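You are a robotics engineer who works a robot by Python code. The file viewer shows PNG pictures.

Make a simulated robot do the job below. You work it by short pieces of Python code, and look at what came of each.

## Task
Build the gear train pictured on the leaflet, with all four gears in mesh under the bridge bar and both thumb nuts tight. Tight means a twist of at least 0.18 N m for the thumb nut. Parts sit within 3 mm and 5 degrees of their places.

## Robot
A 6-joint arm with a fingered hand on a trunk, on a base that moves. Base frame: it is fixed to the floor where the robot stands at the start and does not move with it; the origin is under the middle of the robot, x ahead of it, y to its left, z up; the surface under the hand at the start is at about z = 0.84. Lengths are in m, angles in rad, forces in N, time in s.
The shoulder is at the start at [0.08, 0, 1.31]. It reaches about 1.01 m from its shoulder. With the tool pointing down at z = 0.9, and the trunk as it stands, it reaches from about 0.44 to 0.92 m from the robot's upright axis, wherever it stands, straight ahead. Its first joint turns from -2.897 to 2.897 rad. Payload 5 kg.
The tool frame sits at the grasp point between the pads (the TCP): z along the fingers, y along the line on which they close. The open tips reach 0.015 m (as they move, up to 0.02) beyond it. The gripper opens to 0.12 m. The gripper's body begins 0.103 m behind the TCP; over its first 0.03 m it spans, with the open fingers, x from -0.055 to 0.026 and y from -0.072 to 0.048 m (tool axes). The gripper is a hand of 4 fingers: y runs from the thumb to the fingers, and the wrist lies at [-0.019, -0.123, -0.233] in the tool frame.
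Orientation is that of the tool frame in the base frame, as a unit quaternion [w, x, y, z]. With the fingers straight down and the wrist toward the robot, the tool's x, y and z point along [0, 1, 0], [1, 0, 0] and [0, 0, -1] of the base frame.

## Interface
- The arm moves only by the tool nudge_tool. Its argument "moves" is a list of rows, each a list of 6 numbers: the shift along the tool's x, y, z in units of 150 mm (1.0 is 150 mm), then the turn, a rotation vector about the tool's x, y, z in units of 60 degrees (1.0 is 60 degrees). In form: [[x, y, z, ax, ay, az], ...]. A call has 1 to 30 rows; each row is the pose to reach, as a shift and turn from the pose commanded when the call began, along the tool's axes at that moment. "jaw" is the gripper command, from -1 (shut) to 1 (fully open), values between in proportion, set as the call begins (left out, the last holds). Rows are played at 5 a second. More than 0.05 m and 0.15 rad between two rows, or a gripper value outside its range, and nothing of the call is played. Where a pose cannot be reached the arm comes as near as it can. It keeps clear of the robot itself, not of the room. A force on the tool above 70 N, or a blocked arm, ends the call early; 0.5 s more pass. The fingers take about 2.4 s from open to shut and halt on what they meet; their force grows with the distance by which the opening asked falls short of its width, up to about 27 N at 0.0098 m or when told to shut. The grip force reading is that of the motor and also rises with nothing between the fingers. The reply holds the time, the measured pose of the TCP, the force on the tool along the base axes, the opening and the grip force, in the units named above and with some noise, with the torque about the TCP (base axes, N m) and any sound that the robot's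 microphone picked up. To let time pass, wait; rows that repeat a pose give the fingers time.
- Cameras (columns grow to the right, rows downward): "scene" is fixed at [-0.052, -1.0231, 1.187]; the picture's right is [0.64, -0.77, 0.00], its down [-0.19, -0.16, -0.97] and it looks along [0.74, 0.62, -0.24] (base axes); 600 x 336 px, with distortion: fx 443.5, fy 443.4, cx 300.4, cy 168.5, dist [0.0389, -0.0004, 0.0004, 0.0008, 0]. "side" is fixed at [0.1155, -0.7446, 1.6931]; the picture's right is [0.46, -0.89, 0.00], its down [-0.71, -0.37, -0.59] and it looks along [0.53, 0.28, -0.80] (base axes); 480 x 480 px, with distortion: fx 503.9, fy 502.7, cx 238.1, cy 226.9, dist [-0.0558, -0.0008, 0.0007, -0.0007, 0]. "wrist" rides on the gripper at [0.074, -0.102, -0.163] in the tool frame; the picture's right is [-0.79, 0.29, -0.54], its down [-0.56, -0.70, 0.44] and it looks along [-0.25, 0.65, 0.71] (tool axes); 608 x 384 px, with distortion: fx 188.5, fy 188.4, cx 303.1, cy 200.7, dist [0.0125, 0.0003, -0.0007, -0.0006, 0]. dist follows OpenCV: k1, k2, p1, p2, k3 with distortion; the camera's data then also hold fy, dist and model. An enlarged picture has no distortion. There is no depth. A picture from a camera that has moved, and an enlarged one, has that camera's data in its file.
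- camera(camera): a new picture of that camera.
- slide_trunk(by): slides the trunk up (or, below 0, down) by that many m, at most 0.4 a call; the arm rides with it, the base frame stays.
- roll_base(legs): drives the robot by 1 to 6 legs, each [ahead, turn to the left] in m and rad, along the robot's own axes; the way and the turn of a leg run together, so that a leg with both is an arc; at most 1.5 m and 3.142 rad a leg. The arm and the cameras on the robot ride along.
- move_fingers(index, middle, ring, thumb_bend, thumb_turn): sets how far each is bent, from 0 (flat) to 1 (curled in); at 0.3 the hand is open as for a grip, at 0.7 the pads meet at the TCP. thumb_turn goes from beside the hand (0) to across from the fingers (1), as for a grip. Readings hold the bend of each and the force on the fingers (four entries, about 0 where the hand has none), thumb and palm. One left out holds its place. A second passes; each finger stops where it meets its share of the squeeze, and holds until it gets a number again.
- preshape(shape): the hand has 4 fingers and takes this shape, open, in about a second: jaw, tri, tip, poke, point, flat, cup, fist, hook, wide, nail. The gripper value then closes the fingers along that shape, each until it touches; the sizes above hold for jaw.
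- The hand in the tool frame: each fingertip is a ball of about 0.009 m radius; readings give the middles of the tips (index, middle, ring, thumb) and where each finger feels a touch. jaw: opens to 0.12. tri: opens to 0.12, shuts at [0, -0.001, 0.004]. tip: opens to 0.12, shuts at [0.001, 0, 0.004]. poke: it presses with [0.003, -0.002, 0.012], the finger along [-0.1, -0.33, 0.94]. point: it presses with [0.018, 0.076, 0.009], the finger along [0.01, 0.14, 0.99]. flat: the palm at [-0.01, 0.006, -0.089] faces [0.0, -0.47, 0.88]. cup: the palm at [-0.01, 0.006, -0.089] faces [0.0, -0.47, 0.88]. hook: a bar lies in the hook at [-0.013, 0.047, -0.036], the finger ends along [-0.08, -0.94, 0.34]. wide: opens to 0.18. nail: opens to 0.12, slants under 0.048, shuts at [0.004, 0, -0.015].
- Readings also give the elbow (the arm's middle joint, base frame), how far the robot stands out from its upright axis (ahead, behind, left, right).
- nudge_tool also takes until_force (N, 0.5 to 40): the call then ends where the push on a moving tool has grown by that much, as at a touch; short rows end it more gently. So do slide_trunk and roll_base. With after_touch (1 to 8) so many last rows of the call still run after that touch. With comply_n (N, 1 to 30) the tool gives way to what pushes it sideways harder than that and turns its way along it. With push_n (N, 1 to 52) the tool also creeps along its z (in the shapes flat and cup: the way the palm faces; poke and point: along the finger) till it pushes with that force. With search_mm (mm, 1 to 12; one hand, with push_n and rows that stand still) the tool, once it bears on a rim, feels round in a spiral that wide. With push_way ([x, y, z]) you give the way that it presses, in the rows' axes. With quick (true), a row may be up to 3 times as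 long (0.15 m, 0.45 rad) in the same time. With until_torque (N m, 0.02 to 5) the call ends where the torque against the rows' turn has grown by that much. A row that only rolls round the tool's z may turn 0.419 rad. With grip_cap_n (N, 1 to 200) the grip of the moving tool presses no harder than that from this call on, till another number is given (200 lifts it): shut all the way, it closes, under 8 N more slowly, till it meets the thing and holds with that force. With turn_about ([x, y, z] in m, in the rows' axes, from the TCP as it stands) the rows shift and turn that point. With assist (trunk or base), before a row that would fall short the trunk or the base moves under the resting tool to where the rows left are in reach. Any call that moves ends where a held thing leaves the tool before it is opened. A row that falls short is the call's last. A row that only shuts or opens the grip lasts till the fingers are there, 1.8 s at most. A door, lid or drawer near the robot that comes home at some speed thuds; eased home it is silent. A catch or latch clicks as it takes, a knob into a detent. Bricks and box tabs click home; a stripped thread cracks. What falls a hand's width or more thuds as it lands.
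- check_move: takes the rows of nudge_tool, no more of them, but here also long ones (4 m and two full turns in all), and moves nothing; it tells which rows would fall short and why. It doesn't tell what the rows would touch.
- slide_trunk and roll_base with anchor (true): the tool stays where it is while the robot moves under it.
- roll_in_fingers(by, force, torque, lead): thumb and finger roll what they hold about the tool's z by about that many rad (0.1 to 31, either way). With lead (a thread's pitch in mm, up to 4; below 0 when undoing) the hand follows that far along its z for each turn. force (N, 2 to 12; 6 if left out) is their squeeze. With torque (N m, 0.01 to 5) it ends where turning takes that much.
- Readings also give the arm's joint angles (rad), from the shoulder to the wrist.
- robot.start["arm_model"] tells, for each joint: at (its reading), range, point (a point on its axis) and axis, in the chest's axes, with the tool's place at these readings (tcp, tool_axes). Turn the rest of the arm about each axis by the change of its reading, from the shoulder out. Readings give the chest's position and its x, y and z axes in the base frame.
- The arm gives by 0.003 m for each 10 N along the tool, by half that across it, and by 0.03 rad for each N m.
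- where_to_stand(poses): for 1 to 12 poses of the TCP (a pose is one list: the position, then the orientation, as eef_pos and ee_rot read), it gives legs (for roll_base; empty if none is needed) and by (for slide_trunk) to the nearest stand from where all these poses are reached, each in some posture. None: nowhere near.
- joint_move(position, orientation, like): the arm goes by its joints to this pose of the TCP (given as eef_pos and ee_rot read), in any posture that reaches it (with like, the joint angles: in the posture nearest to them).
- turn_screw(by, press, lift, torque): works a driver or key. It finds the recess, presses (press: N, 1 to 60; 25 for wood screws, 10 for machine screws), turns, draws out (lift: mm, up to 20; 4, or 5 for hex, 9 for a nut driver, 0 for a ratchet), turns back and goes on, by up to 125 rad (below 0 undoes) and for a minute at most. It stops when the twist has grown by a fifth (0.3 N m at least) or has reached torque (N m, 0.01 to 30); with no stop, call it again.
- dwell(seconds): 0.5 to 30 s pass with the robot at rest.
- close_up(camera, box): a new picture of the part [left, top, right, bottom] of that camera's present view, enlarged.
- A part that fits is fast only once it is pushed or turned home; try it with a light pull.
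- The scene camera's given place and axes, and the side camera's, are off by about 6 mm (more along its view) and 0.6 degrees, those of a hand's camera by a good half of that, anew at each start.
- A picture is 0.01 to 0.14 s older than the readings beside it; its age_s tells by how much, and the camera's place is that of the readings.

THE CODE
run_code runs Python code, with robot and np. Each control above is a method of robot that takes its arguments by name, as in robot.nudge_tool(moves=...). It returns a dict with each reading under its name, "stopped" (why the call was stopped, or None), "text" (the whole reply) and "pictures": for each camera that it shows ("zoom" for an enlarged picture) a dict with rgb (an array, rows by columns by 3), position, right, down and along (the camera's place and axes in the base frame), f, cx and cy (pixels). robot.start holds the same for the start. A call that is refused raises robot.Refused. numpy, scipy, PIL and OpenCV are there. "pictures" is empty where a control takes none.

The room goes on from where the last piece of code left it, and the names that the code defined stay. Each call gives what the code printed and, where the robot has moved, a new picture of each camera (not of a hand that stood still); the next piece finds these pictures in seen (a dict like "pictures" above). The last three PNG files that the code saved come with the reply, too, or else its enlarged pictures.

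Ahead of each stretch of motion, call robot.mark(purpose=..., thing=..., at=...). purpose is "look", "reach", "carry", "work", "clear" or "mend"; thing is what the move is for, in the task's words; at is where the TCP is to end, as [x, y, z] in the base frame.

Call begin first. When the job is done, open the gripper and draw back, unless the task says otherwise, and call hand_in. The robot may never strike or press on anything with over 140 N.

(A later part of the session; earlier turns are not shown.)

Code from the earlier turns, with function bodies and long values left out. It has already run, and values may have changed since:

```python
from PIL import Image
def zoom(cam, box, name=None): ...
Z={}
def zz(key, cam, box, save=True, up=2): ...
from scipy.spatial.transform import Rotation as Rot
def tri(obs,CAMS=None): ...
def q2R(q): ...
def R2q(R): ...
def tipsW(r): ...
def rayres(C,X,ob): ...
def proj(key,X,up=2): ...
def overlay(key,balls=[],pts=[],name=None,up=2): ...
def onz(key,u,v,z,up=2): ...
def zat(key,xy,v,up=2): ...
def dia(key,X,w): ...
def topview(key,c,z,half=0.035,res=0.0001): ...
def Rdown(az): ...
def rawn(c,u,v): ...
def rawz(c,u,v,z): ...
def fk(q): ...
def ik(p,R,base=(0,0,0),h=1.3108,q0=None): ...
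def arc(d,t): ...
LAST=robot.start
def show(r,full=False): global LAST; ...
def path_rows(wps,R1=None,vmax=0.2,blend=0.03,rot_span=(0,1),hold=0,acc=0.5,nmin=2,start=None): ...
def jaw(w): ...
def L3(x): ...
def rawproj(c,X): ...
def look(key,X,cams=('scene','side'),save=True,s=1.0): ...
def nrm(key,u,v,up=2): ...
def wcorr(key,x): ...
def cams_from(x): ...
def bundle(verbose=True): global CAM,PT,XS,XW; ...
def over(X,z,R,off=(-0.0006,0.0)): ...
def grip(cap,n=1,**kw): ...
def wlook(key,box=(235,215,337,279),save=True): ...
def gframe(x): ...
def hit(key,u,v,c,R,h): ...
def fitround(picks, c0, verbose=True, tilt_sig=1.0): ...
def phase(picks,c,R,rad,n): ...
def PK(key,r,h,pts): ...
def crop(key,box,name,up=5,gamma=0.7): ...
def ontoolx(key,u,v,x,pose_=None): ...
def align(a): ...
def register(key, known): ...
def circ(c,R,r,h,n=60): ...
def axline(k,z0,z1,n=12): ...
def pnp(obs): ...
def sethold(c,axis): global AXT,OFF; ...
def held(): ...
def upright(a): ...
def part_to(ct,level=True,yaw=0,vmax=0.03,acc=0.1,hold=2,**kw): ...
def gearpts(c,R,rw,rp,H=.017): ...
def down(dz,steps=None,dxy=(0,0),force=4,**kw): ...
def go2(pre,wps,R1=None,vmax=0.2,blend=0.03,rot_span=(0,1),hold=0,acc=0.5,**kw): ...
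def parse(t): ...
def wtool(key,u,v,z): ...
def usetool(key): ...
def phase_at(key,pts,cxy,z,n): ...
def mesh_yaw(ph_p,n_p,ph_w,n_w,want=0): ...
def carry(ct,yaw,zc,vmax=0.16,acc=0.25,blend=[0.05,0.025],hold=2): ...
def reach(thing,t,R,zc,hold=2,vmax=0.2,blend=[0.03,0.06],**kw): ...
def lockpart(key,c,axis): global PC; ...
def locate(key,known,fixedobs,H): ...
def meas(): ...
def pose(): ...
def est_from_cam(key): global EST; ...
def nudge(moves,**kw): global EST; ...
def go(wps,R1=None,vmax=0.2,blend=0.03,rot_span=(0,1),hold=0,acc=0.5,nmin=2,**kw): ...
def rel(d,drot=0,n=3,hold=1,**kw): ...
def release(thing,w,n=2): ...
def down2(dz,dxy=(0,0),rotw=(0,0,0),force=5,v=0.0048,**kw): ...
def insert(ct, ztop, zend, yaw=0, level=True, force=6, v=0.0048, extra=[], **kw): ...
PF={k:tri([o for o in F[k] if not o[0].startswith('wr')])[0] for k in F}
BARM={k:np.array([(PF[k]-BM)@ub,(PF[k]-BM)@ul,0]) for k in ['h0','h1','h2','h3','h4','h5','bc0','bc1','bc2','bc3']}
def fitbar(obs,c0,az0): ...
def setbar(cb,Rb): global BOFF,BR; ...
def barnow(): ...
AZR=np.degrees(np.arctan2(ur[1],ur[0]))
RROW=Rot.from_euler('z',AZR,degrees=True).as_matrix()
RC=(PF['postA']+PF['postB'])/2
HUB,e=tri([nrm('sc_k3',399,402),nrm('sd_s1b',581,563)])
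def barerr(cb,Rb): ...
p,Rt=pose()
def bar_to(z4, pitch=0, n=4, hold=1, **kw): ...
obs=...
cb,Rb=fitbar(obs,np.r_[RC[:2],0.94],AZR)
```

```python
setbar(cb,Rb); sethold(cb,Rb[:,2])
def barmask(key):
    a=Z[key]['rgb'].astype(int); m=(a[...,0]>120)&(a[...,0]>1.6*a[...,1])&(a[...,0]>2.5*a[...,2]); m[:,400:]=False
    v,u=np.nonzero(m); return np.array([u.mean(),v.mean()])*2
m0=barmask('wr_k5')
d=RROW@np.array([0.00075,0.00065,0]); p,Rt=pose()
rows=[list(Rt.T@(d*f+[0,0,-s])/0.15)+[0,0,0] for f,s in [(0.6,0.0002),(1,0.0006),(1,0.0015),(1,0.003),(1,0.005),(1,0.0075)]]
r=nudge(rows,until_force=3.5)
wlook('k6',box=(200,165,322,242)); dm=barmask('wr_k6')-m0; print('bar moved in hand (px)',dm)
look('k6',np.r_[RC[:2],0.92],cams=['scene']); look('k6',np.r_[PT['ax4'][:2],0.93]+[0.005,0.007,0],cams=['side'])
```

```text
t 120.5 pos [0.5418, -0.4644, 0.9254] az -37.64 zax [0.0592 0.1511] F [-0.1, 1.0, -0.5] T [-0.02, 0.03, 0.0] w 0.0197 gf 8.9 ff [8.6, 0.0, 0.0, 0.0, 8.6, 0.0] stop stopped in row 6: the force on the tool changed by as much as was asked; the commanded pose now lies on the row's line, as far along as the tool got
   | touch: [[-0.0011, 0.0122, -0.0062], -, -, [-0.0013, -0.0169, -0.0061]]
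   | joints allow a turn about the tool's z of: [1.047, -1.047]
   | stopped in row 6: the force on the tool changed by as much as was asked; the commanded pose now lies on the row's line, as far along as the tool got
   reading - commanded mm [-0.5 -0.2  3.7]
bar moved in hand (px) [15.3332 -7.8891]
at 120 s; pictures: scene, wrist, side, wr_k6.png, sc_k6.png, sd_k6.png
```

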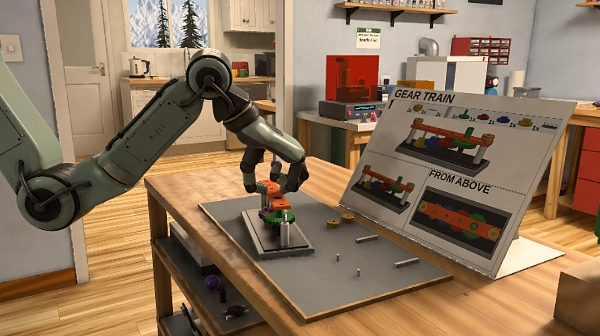

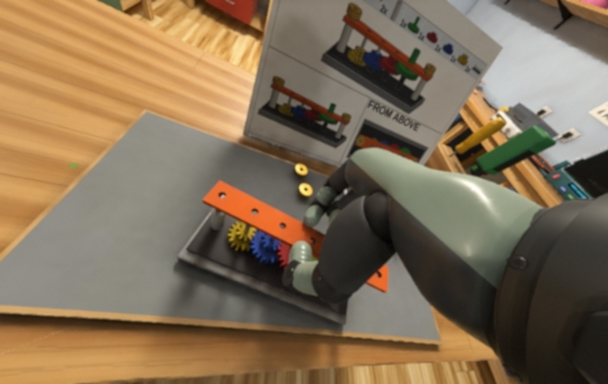

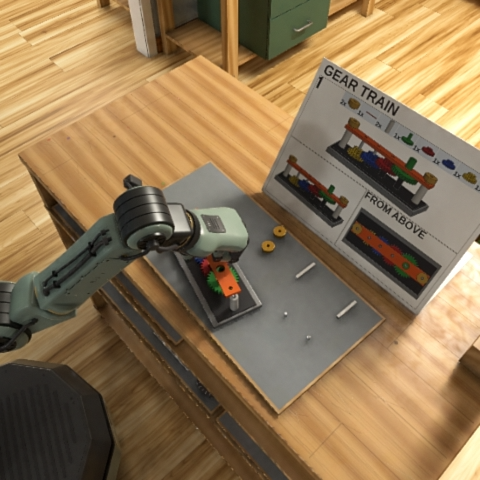

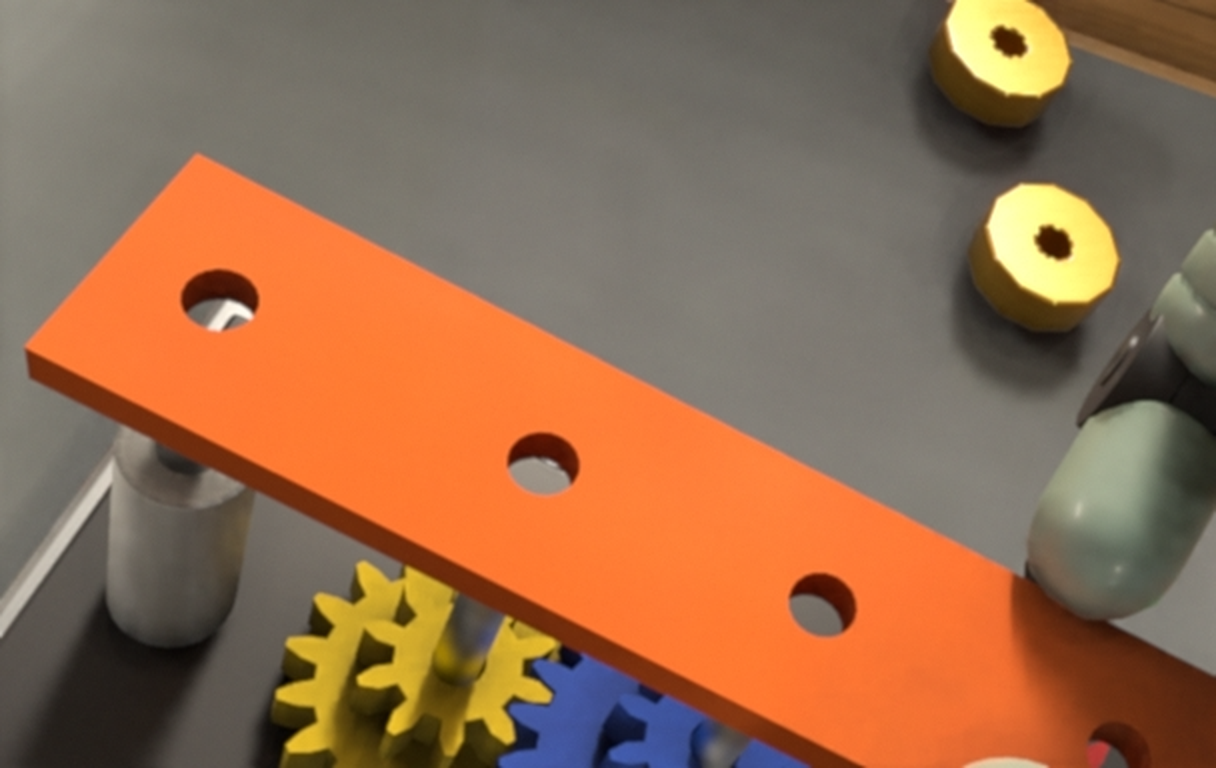

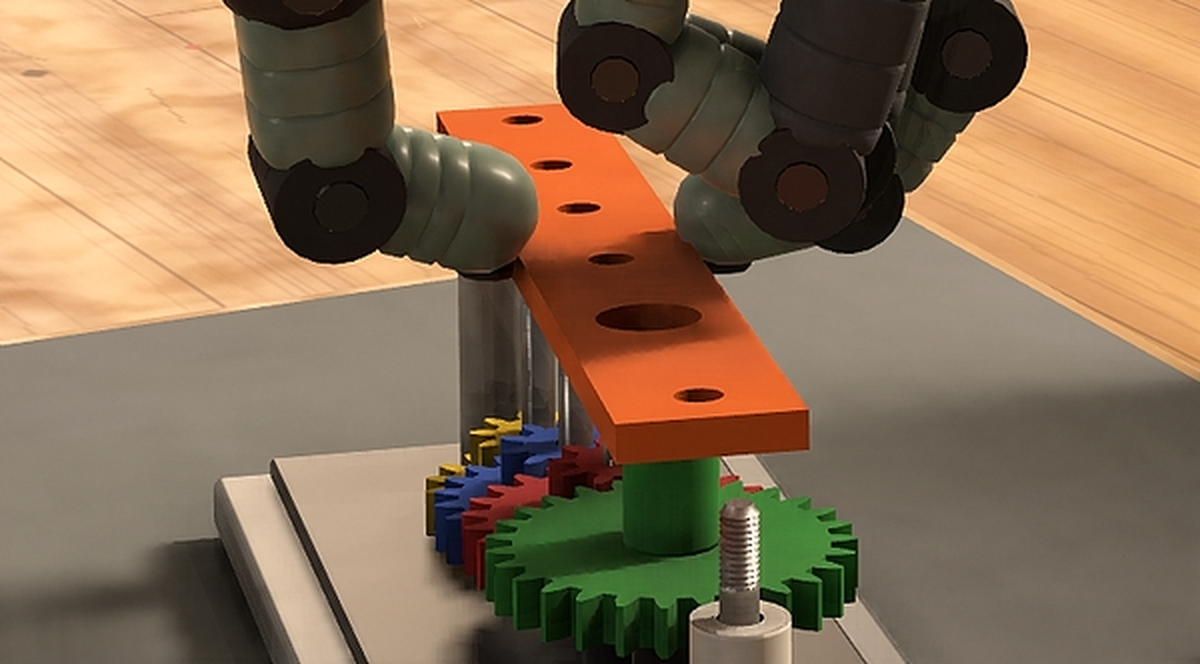

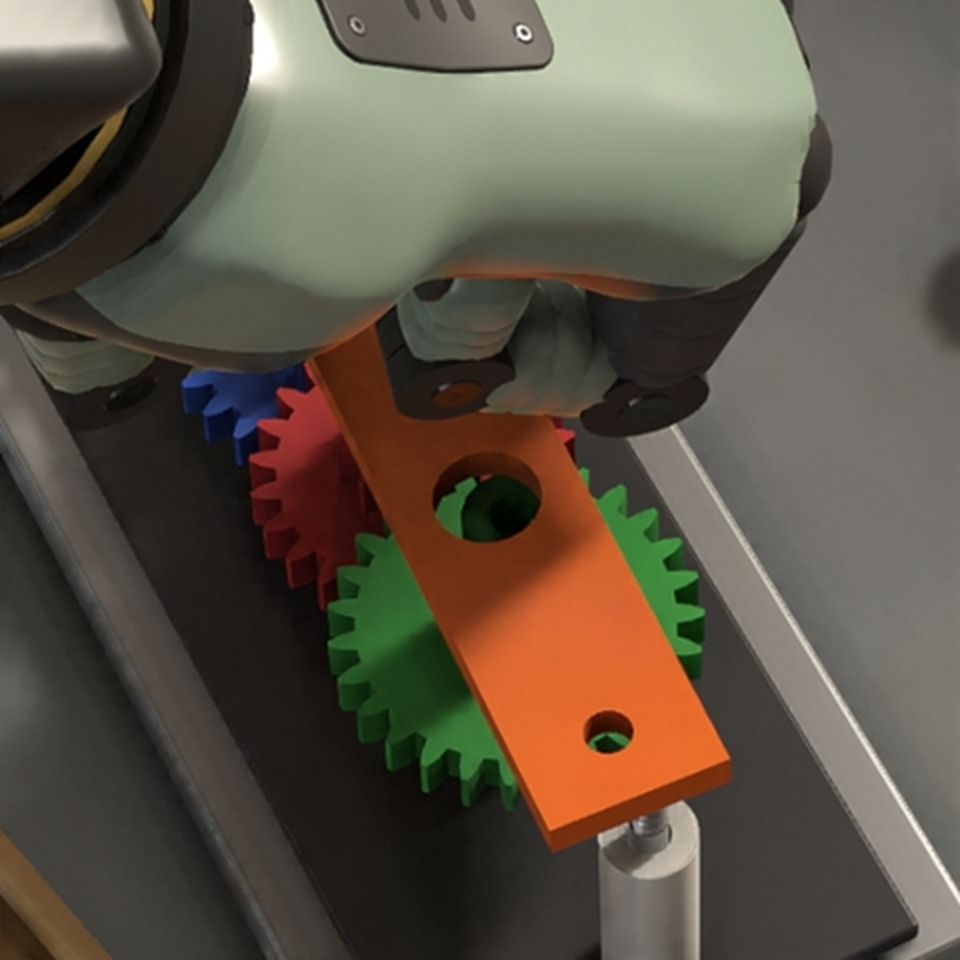

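```python
register('wr_k6',[(PT['nut1'],(1053,242)),(PT['nut2'],(1009,41))])
obs=[('h0','sc_k6',522,119.5),('h1','sc_k6',551,165),('h2','sc_k6',579,208),('h3','sc_k6',611,259),('h4','sc_k6',648,317),('h5','sc_k6',699,395),('bc2','sc_k6',808,409),('bc3','sc_k6',615,423),('bc3b','sc_k6',617,464),('bc0','sc_k6',436,112),
('h4','sd_k6',487,497.5),('h5','sd_k6',608,732),('bc2','sd_k6',730,759),('bc3','sd_k6',552,833),
('h0','wr_k6',220,300),('h1','wr_k6',543,463),('h2','wr_k6',823,604),('bc1','wr_k6',197,153),('bc0','wr_k6',25,347)]
cb,Rb=fitbar(obs,np.r_[RC[:2],0.94],AZR); barerr(cb,Rb)
p,Rt=pose(); print('in tool',Rt.T@(cb-p),BOFF); print(Rt.T@Rb); print(BR); print(LAST['text'])
```

```text
reg [-1.589  -0.6841 -0.5935] [ 0.17  0.01 -0.14  0.05]
bar centre [ 0.5422 -0.4621  0.9351] az 51.85 pitch(h0 up) -3.20 roll -0.83 rms 0.14 wshift [ 0.6194 -0.623   0.1027]
h0 along, across, above (mm) [-0.56 -4.78  0.75]
h4 along, across, above (mm) [0.33 3.13 0.38]
h5 along, across, above (mm) [ 0.31  5.7  11.07]
in tool [ 0.0032 -0.0017 -0.0092] [ 0.0029 -0.0014 -0.0103]
[[ 0.9776 -0.0015  0.2105]
 [ 0.0113 -0.9981 -0.0598]
 [ 0.2102  0.0609 -0.9758]]
[[ 0.9857 -0.0567  0.1585]
 [-0.0475 -0.997  -0.0616]
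 [ 0.1615  0.0532 -0.9854]]
time: 120.5
eef_pos: [0.5418, -0.4644, 0.9254]
ee_rot: [-0.055, 0.895, 0.438, 0.06]
force: [-0.1, 1.0, -0.5]
torque: [-0.02, 0.03, 0.0]
grip_width: 0.0197
grip_force: 8.9
shape: nail
bend: [0.72, 1.0, 1.0, 0.48, 1.0]
finger forces: [8.6, 0.0, 0.0, 0.0, 8.6, 0.0]
fingertips: [[0.0041, 0.0187, -0.0144], [-0.0109, -0.0029, -0.0697], [-0.0332, -0.0042, -0.0784], [0.0043, -0.0228, -0.0162]]
touch: [[-0.0011, 0.0122, -0.0062], -, -, [-0.0013, -0.0169, -0.0061]]
joint angles: [0.232, 0.379, 0.0, 1.969, 0.276, -1.778, -0.068]
elbow: [0.2513, -0.2264, 0.9493]
joints allow a turn about the tool's z of: [1.047, -1.047]
trunk travel left (down, up): [-0.589, 0.251]
robot x, y, heading: [0.0785, -0.0255, -0.68]
stands out: [0.706, 0.296, 0.338, 0.338]
chest position: [0.0793, -0.0279, 1.3109]
chest axes: [[0.7749, -0.6321, 0.0001], [0.6321, 0.7749, 0.0], [-0.0001, 0.0, 1.0]]
stopped in row 6: the force on the tool changed by as much as was asked; the commanded pose now lies on the row's line, as far along as the tool got
at 120 s; pictures: none, as the robot has not moved
```

```python
robot.mark(purpose='mend',thing='bridge bar',at=L3([0.542,-0.465,0.927]))
setbar(cb,Rb)
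bar_to(0.9330,pitch=-1.0,n=5,hold=2)
print(LAST['fingertips'])
look('k7',np.r_[RC[:2],0.92],cams=['scene']); wlook('k7',box=(200,165,322,242)); look('k7',np.r_[PT['ax4'][:2],0.93]+[0.005,0.007,0],cams=['side'])
```

```text
t 121.9 pos [0.5421, -0.4644, 0.9268] az -34.29 zax [0.0567 0.196 ] F [-0.3, 0.5, -0.9] T [0.0, 0.0, 0.01] w 0.0202 gf 8.7 ff [8.7, 0.0, 0.0, 0.0, 8.7, 0.1] stop None
   | mean force: [-0.29, -0.09, -0.07]
   | touch: [[-0.0006, 0.0116, -0.0069], -, -, [-0.0019, -0.0164, -0.0069]]
   | joints allow a turn about the tool's z of: [0.873, -1.047]
   reading - commanded mm [-0.5 -0.  -1.4]
[[0.0041, 0.0187, -0.0144], [-0.0109, -0.0029, -0.0697], [-0.0332, -0.0042, -0.0784], [0.0034, -0.0231, -0.0155]]
at 122 s; pictures: scene, wrist, side, sc_k7.png, wr_k7.png, sd_k7.png
```

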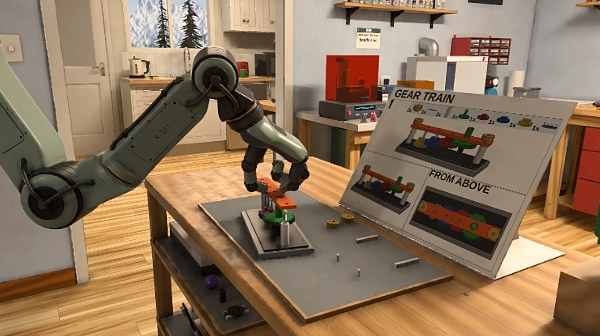

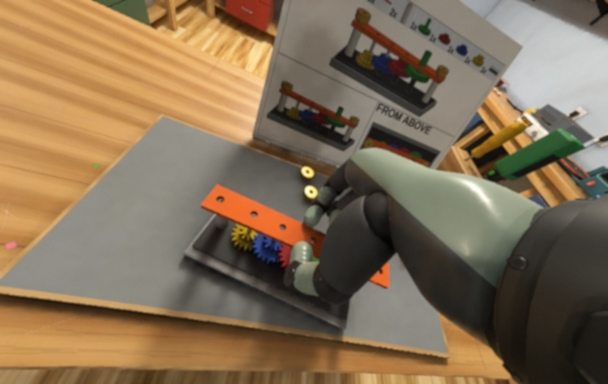

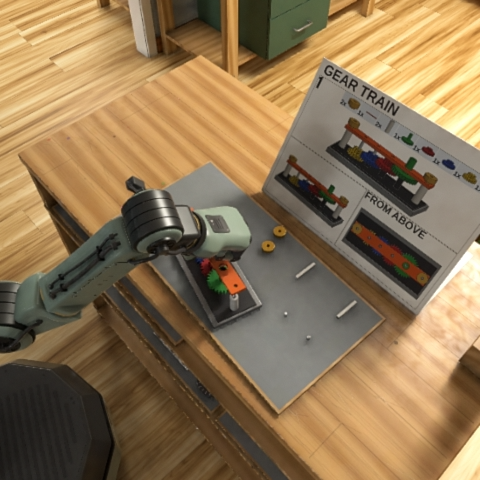

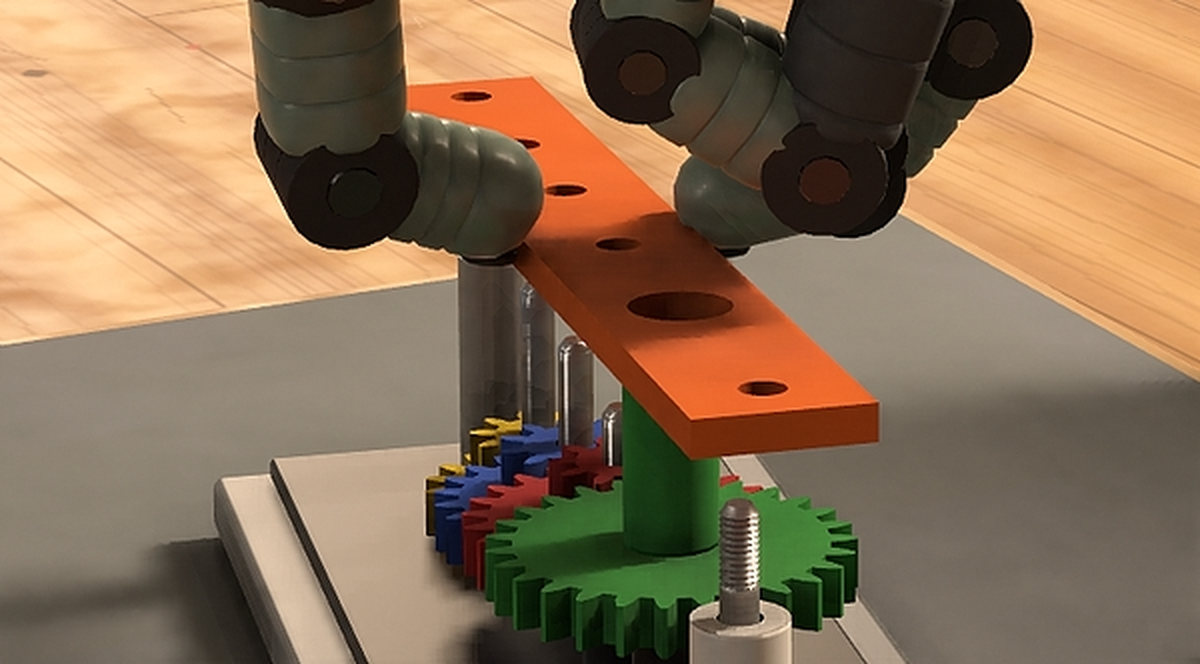

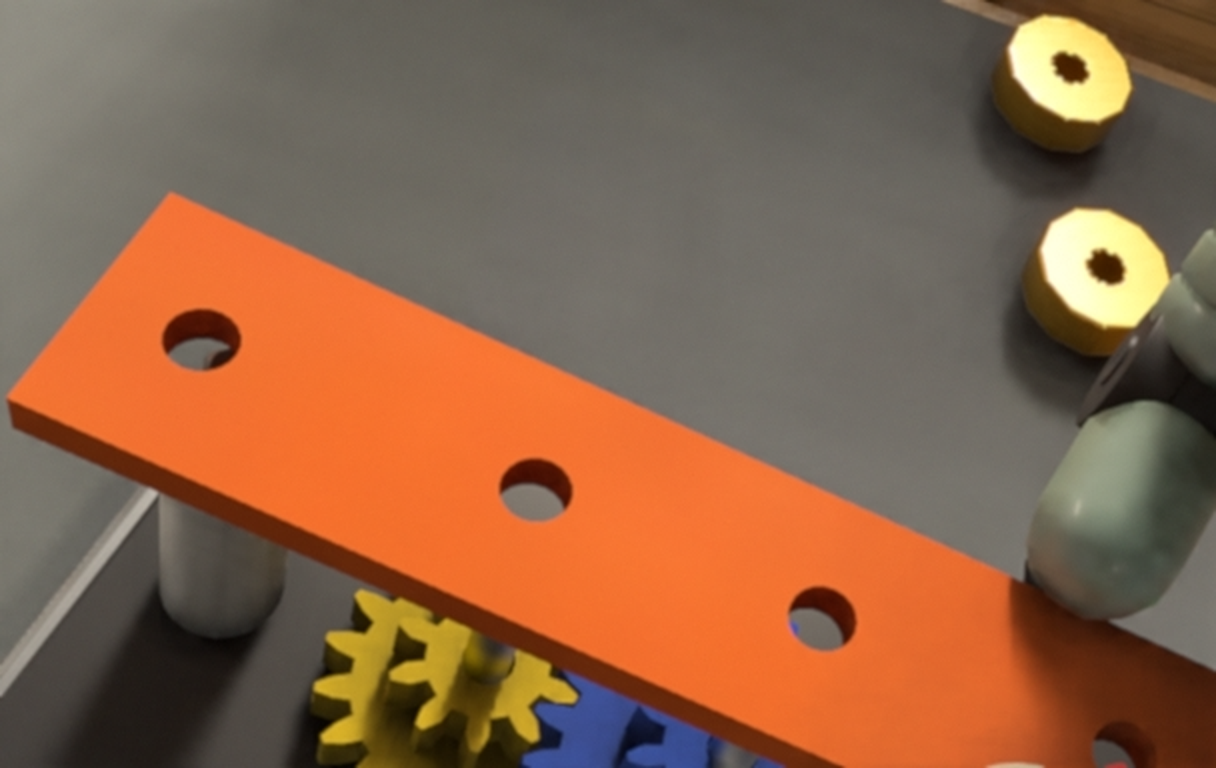

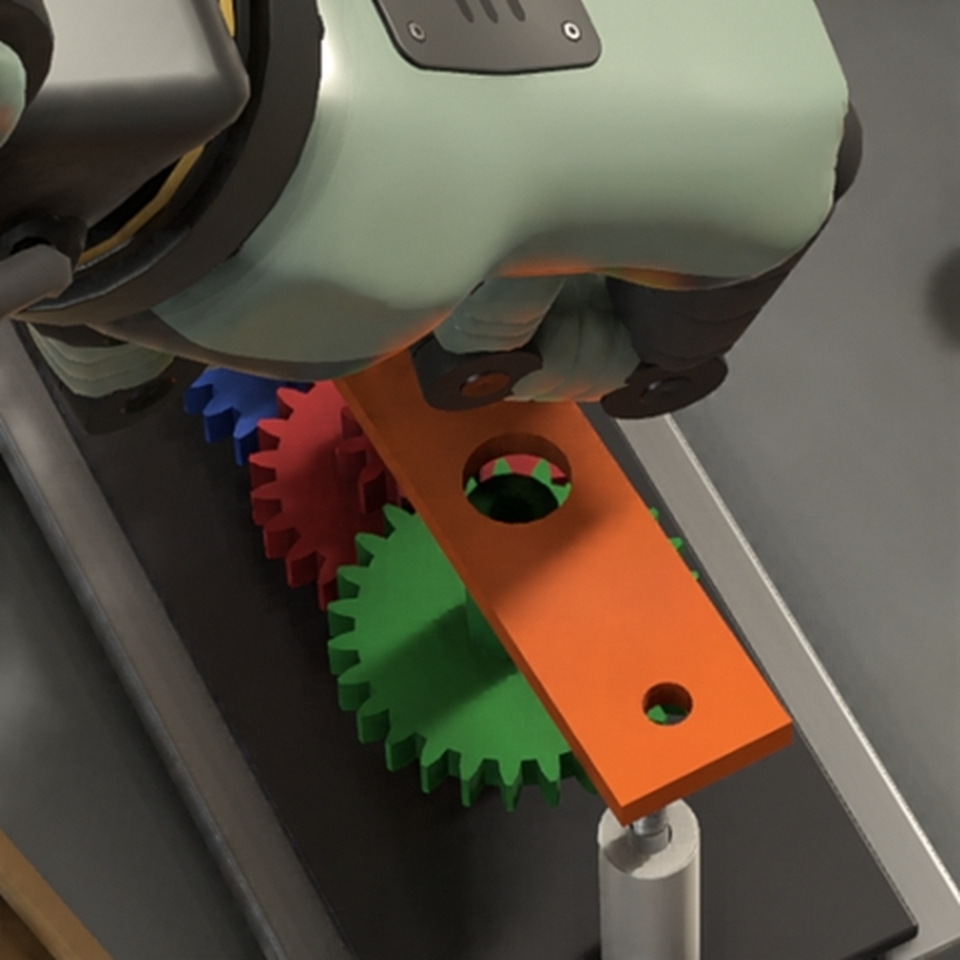

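```python
register('wr_k7',[(PT['nut1'],(1105,266)),(PT['nut2'],(1070,67))])
obs=[('h0','sc_k7',471,96),('h2','sc_k7',565,190),('h3','sc_k7',618,244),('h4','sc_k7',680,306),('h5','sc_k7',763,388),('bc2','sc_k7',878,402),('bc3','sc_k7',691,420),('bc3b','sc_k7',692,460),('bc1','sc_k7',531,77),
('h4','sd_k7',517,478),('h5','sd_k7',667,704),('bc2','sd_k7',792,723),('bc3','sd_k7',622,807),
('h0','wr_k7',202,339),('h1','wr_k7',536,489),('h2','wr_k7',822,619),('bc1','wr_k7',171,192),('bc0','wr_k7',7,399)]
cb,Rb=fitbar(obs,np.r_[RC[:2],0.94],AZR); barerr(cb,Rb)
p,Rt=pose(); print('in tool',Rt.T@(cb-p),BOFF); print(Rt.T@Rb)
crop('sc_k7',(420,160,800,320),'c1.png',up=6)
```

```text
reg [-0.7571 -0.1492 -0.233 ] [ 0.16  0.04 -0.15 -0.01]
bar centre [ 0.5426 -0.4619  0.9375] az 57.70 pitch(h0 up) -1.72 roll 0.28 rms 0.11 wshift [ 0.596  -0.2718 -0.2   ]
h0 along, across, above (mm) [0.12 4.53 5.59]
h4 along, across, above (mm) [ 0.76 -1.8   1.63]
h5 along, across, above (mm) [ 0.67 -3.8  11.17]
in tool [ 0.004  -0.002  -0.0092] [ 0.0032 -0.0017 -0.0092]
[[ 0.9738 -0.0451  0.2231]
 [-0.0329 -0.9978 -0.058 ]
 [ 0.2252  0.0492 -0.9731]]
at 122 s; pictures: c1.png
```

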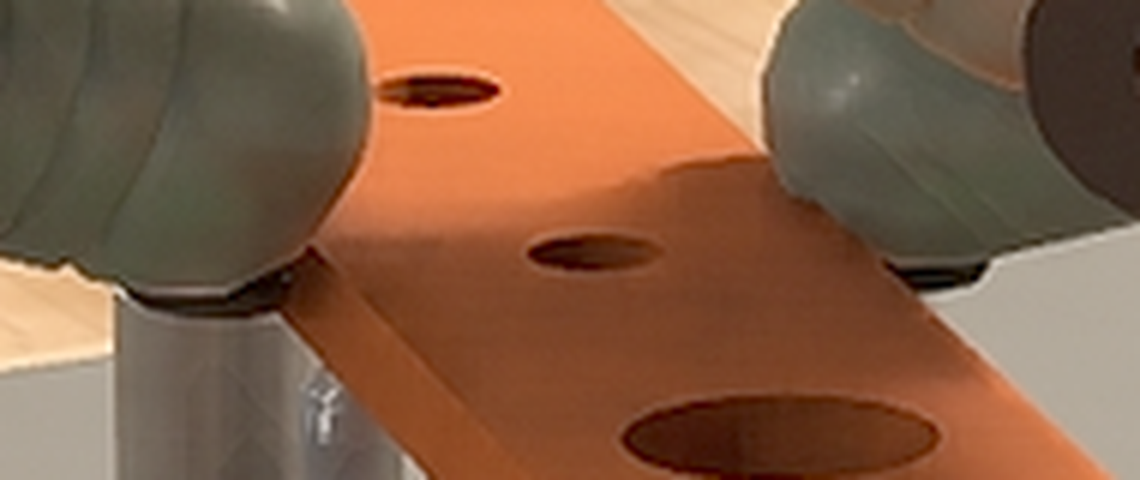

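```python
robot.mark(purpose='carry',thing='bridge bar',at=L3([0.542,-0.465,0.901]))
setbar(cb,Rb)
bar_to(0.9327,pitch=-1.0,n=3,hold=1)
print(LAST['fingertips'])
look('k8',np.r_[RC[:2],0.92],cams=['scene']); wlook('k8',box=(200,165,322,242)); look('k8',np.r_[PT['ax4'][:2],0.93]+[0.005,0.007,0],cams=['side'])
```

```text
t 122.8 pos [0.5416, -0.4647, 0.9275] az -36.86 zax [0.0735 0.2007] F [0.0, -0.4, -0.5] T [0.01, 0.01, 0.01] w 0.0202 gf 8.9 ff [8.6, 0.0, 0.0, 0.0, 8.7, 0.1] stop None
   | touch: [[-0.0013, 0.0123, -0.007], -, -, [-0.0015, -0.0161, -0.0061]]
   | joints allow a turn about the tool's z of: [0.873, -1.047]
   reading - commanded mm [-0.8  0.3 -0.3]
[[0.0041, 0.0187, -0.0144], [-0.0109, -0.0029, -0.0697], [-0.0332, -0.0042, -0.0784], [0.0034, -0.0231, -0.0155]]
at 123 s; pictures: scene, wrist, side, sc_k8.png, wr_k8.png, sd_k8.png
```

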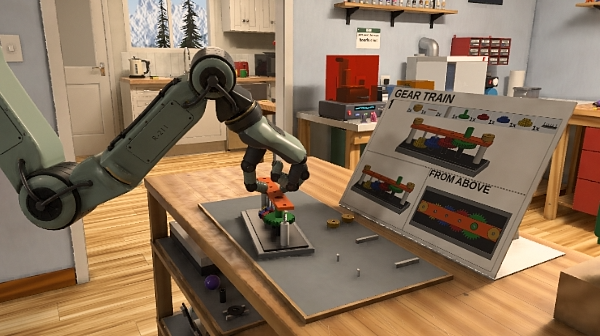

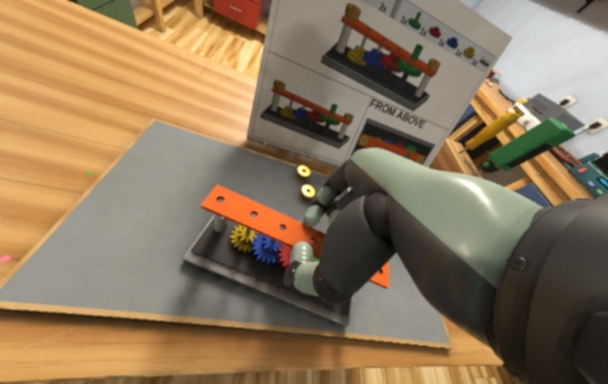

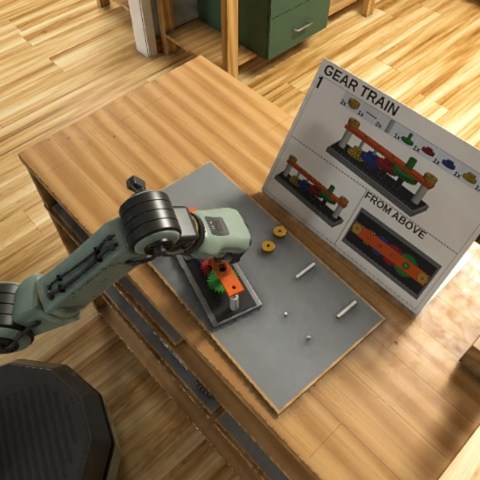

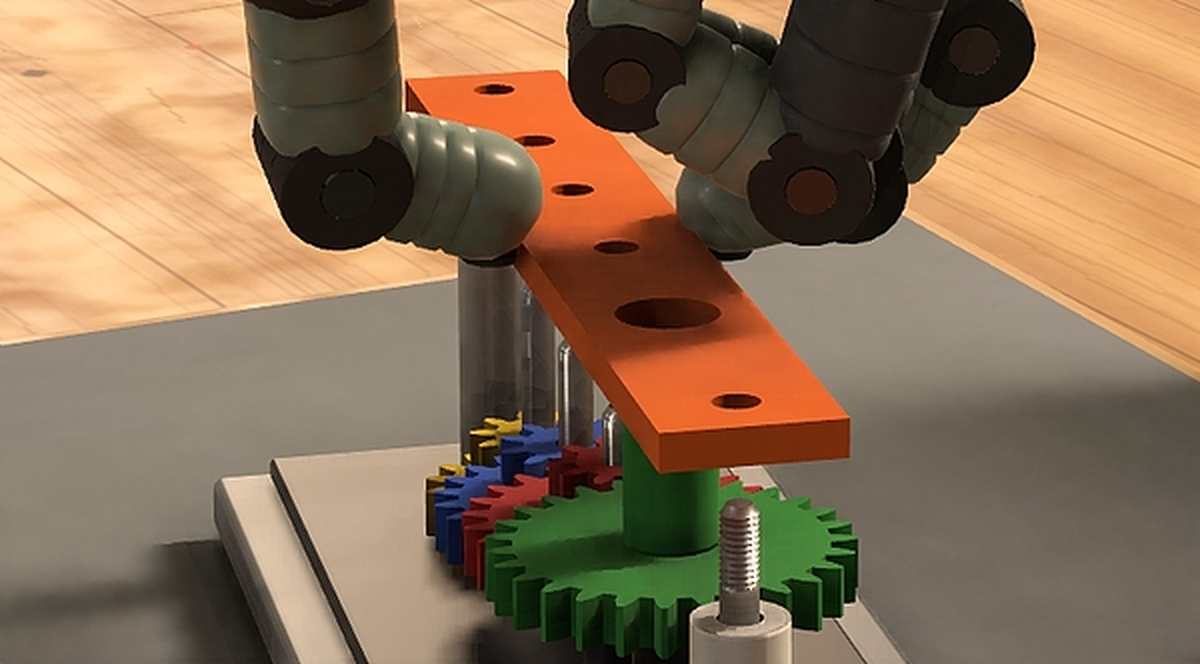

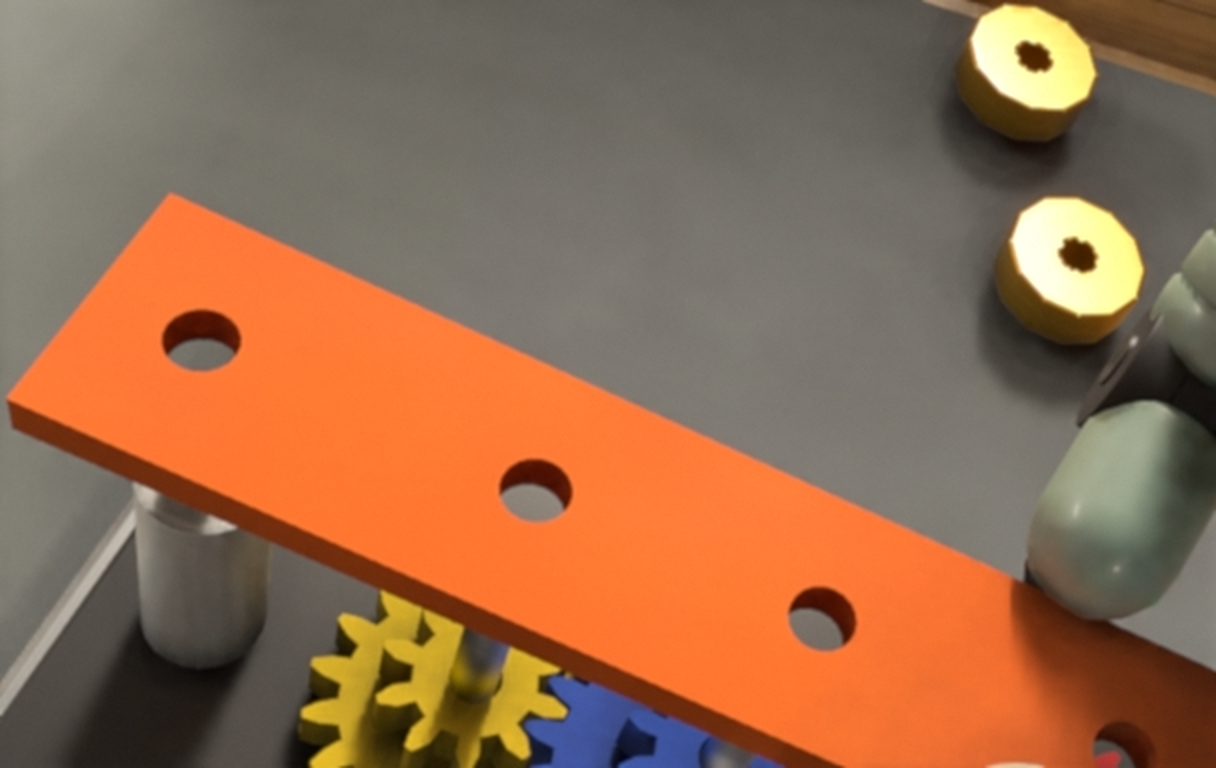

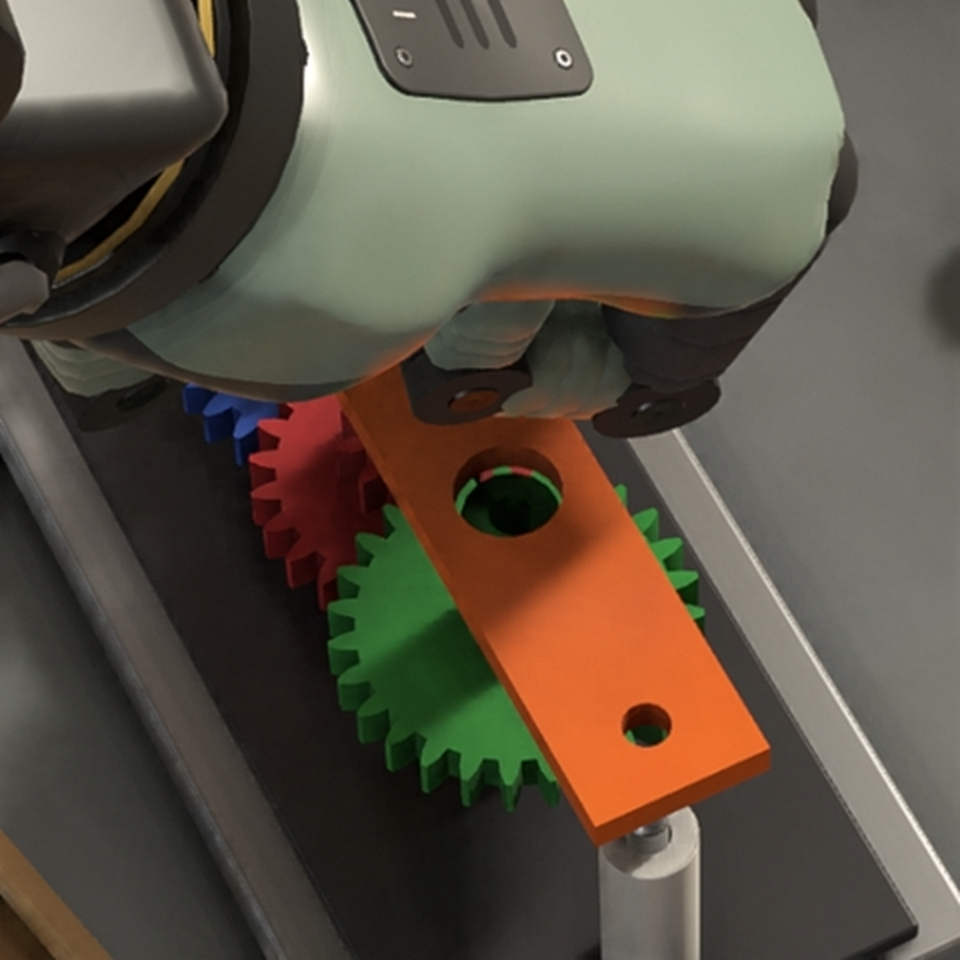

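```python
register('wr_k8',[(PT['nut1'],(1077,255)),(PT['nut2'],(1033,56))])
obs=[('h0','sc_k8',494,89.5),('h1','sc_k8',534,141),('h2','sc_k8',573,189.5),('h3','sc_k8',616,247),('h4','sc_k8',667.5,313),('h5','sc_k8',736,401),('bc2','sc_k8',849,417),('bc3','sc_k8',659,433),('bc3b','sc_k8',660,473),('bc1','sc_k8',558,70),('bc0','sc_k8',406,78),
('h4','sd_k8',508.5,492),('h5','sd_k8',646.5,725),('bc2','sd_k8',770,748),('bc3','sd_k8',595,829),
('h0','wr_k8',202,340),('h1','wr_k8',536,490),('h2','wr_k8',822,619),('bc1','wr_k8',171,193),('bc0','wr_k8',7,400)]
cb,Rb=fitbar(obs,np.r_[RC[:2],0.94],AZR); barerr(cb,Rb)
overlay('sd_k8',pts=circ(HUB,np.eye(3),.0075,0,24),name='c2.png',up=6)
im=Image.open('c2.png').crop((1250,1250,1850,1750)); im=Image.fromarray((255*(np.array(im)/255.)**0.5).astype(np.uint8)).resize((1200,1000)); im.save('c2.png')
print([proj('sc_k8',np.r_[HUB[:2],z])[0] for z in (0.905,0.915)])
```

```text
reg [-0.4628 -0.1499  0.0944] [ 0.16  0.05 -0.15 -0.04]
bar centre [ 0.542  -0.4627  0.9376] az 55.11 pitch(h0 up) -0.96 roll 0.25 rms 0.17 wshift [-0.1082  0.0118 -0.1003]
h0 along, across, above (mm) [-0.68  0.32  6.84]
h4 along, across, above (mm) [-0.22  0.32  1.03]
h5 along, across, above (mm) [-0.38  0.34  9.97]
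[array([671.3549, 518.3757]), array([670.9525, 457.0937])]
at 123 s; pictures: c2.png
```

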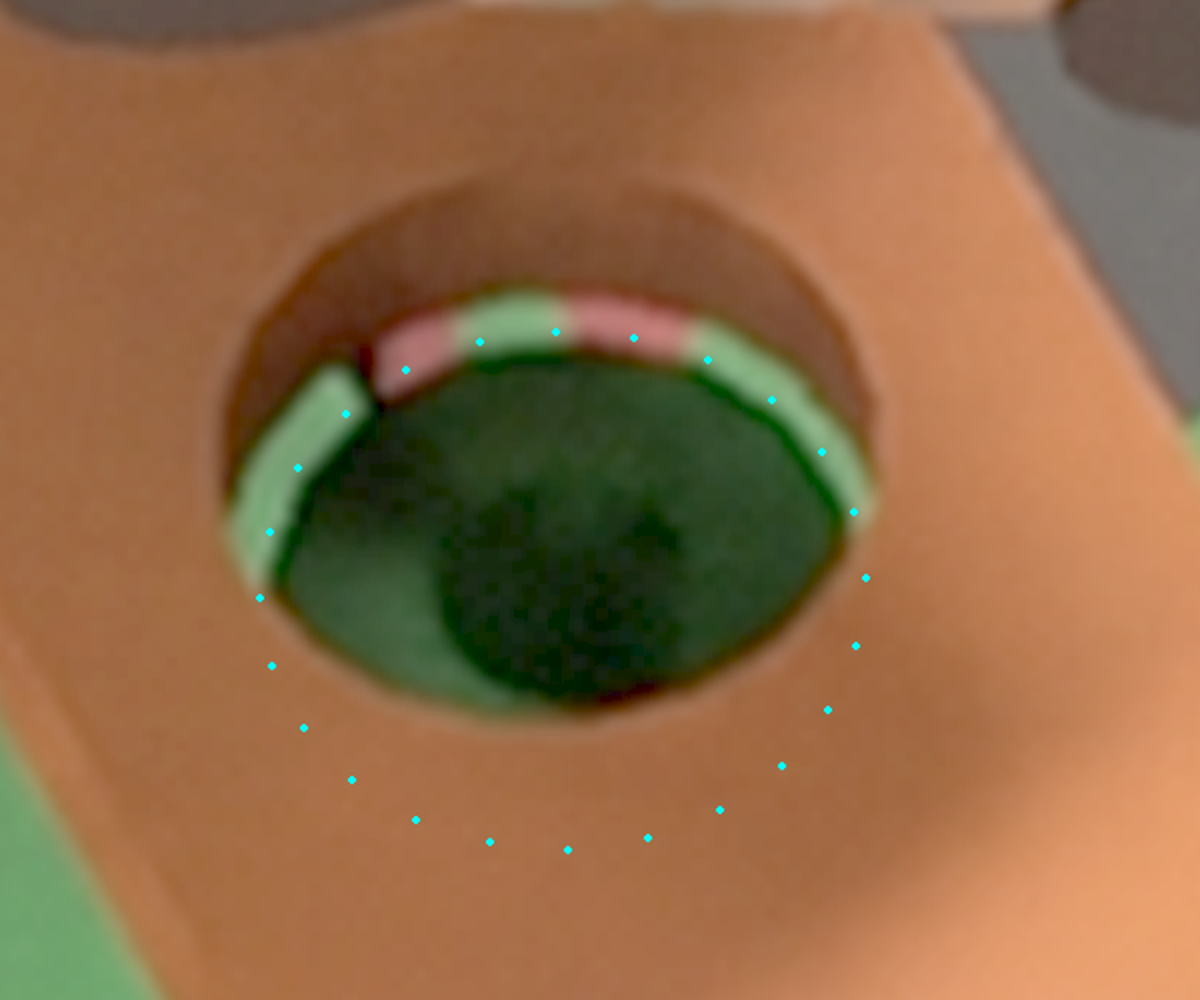

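```python
setbar(cb,Rb); sethold(cb,Rb[:,2]); m0=barmask('wr_k8')
d=RROW@np.array([0.0001,-0.0002,0]); p,Rt=pose()
rows=[list(Rt.T@(d*f+[0,0,-s])/0.15)+[0,0,0] for f,s in [(1,0.0008),(1,0.0022),(1,0.004),(1,0.0055)]]
r=nudge(rows,until_force=3.5)
wlook('k9',box=(200,165,322,242)); dm=barmask('wr_k9')-m0; print('bar moved in hand (px)',dm,LAST['fingertips'])
look('k9',np.r_[RC[:2],0.92],cams=['scene']); look('k9',np.r_[PT['ax4'][:2],0.93]+[0.005,0.007,0],cams=['side'])
```

```text
t 123.9 pos [0.5433, -0.4663, 0.9216] az -36.82 zax [0.0779 0.2008] F [-0.3, 0.4, -0.5] T [0.03, -0.03, -0.02] w 0.0202 gf 9.3 ff [8.8, 0.0, 0.0, 0.0, 8.7, 0.0] stop None
   | touch: [[-0.0005, 0.0128, -0.0066], -, -, [-0.0021, -0.0157, -0.0061]]
   | joints allow a turn about the tool's z of: [0.873, -1.222]
   reading - commanded mm [ 0.9 -1.3 -0.6]
bar moved in hand (px) [0.0978 0.3509] [[0.0041, 0.0187, -0.0144], [-0.0109, -0.0029, -0.0697], [-0.0332, -0.0042, -0.0784], [0.0034, -0.0231, -0.0155]]
at 124 s; pictures: scene, wrist, side, wr_k9.png, sc_k9.png, sd_k9.png
```

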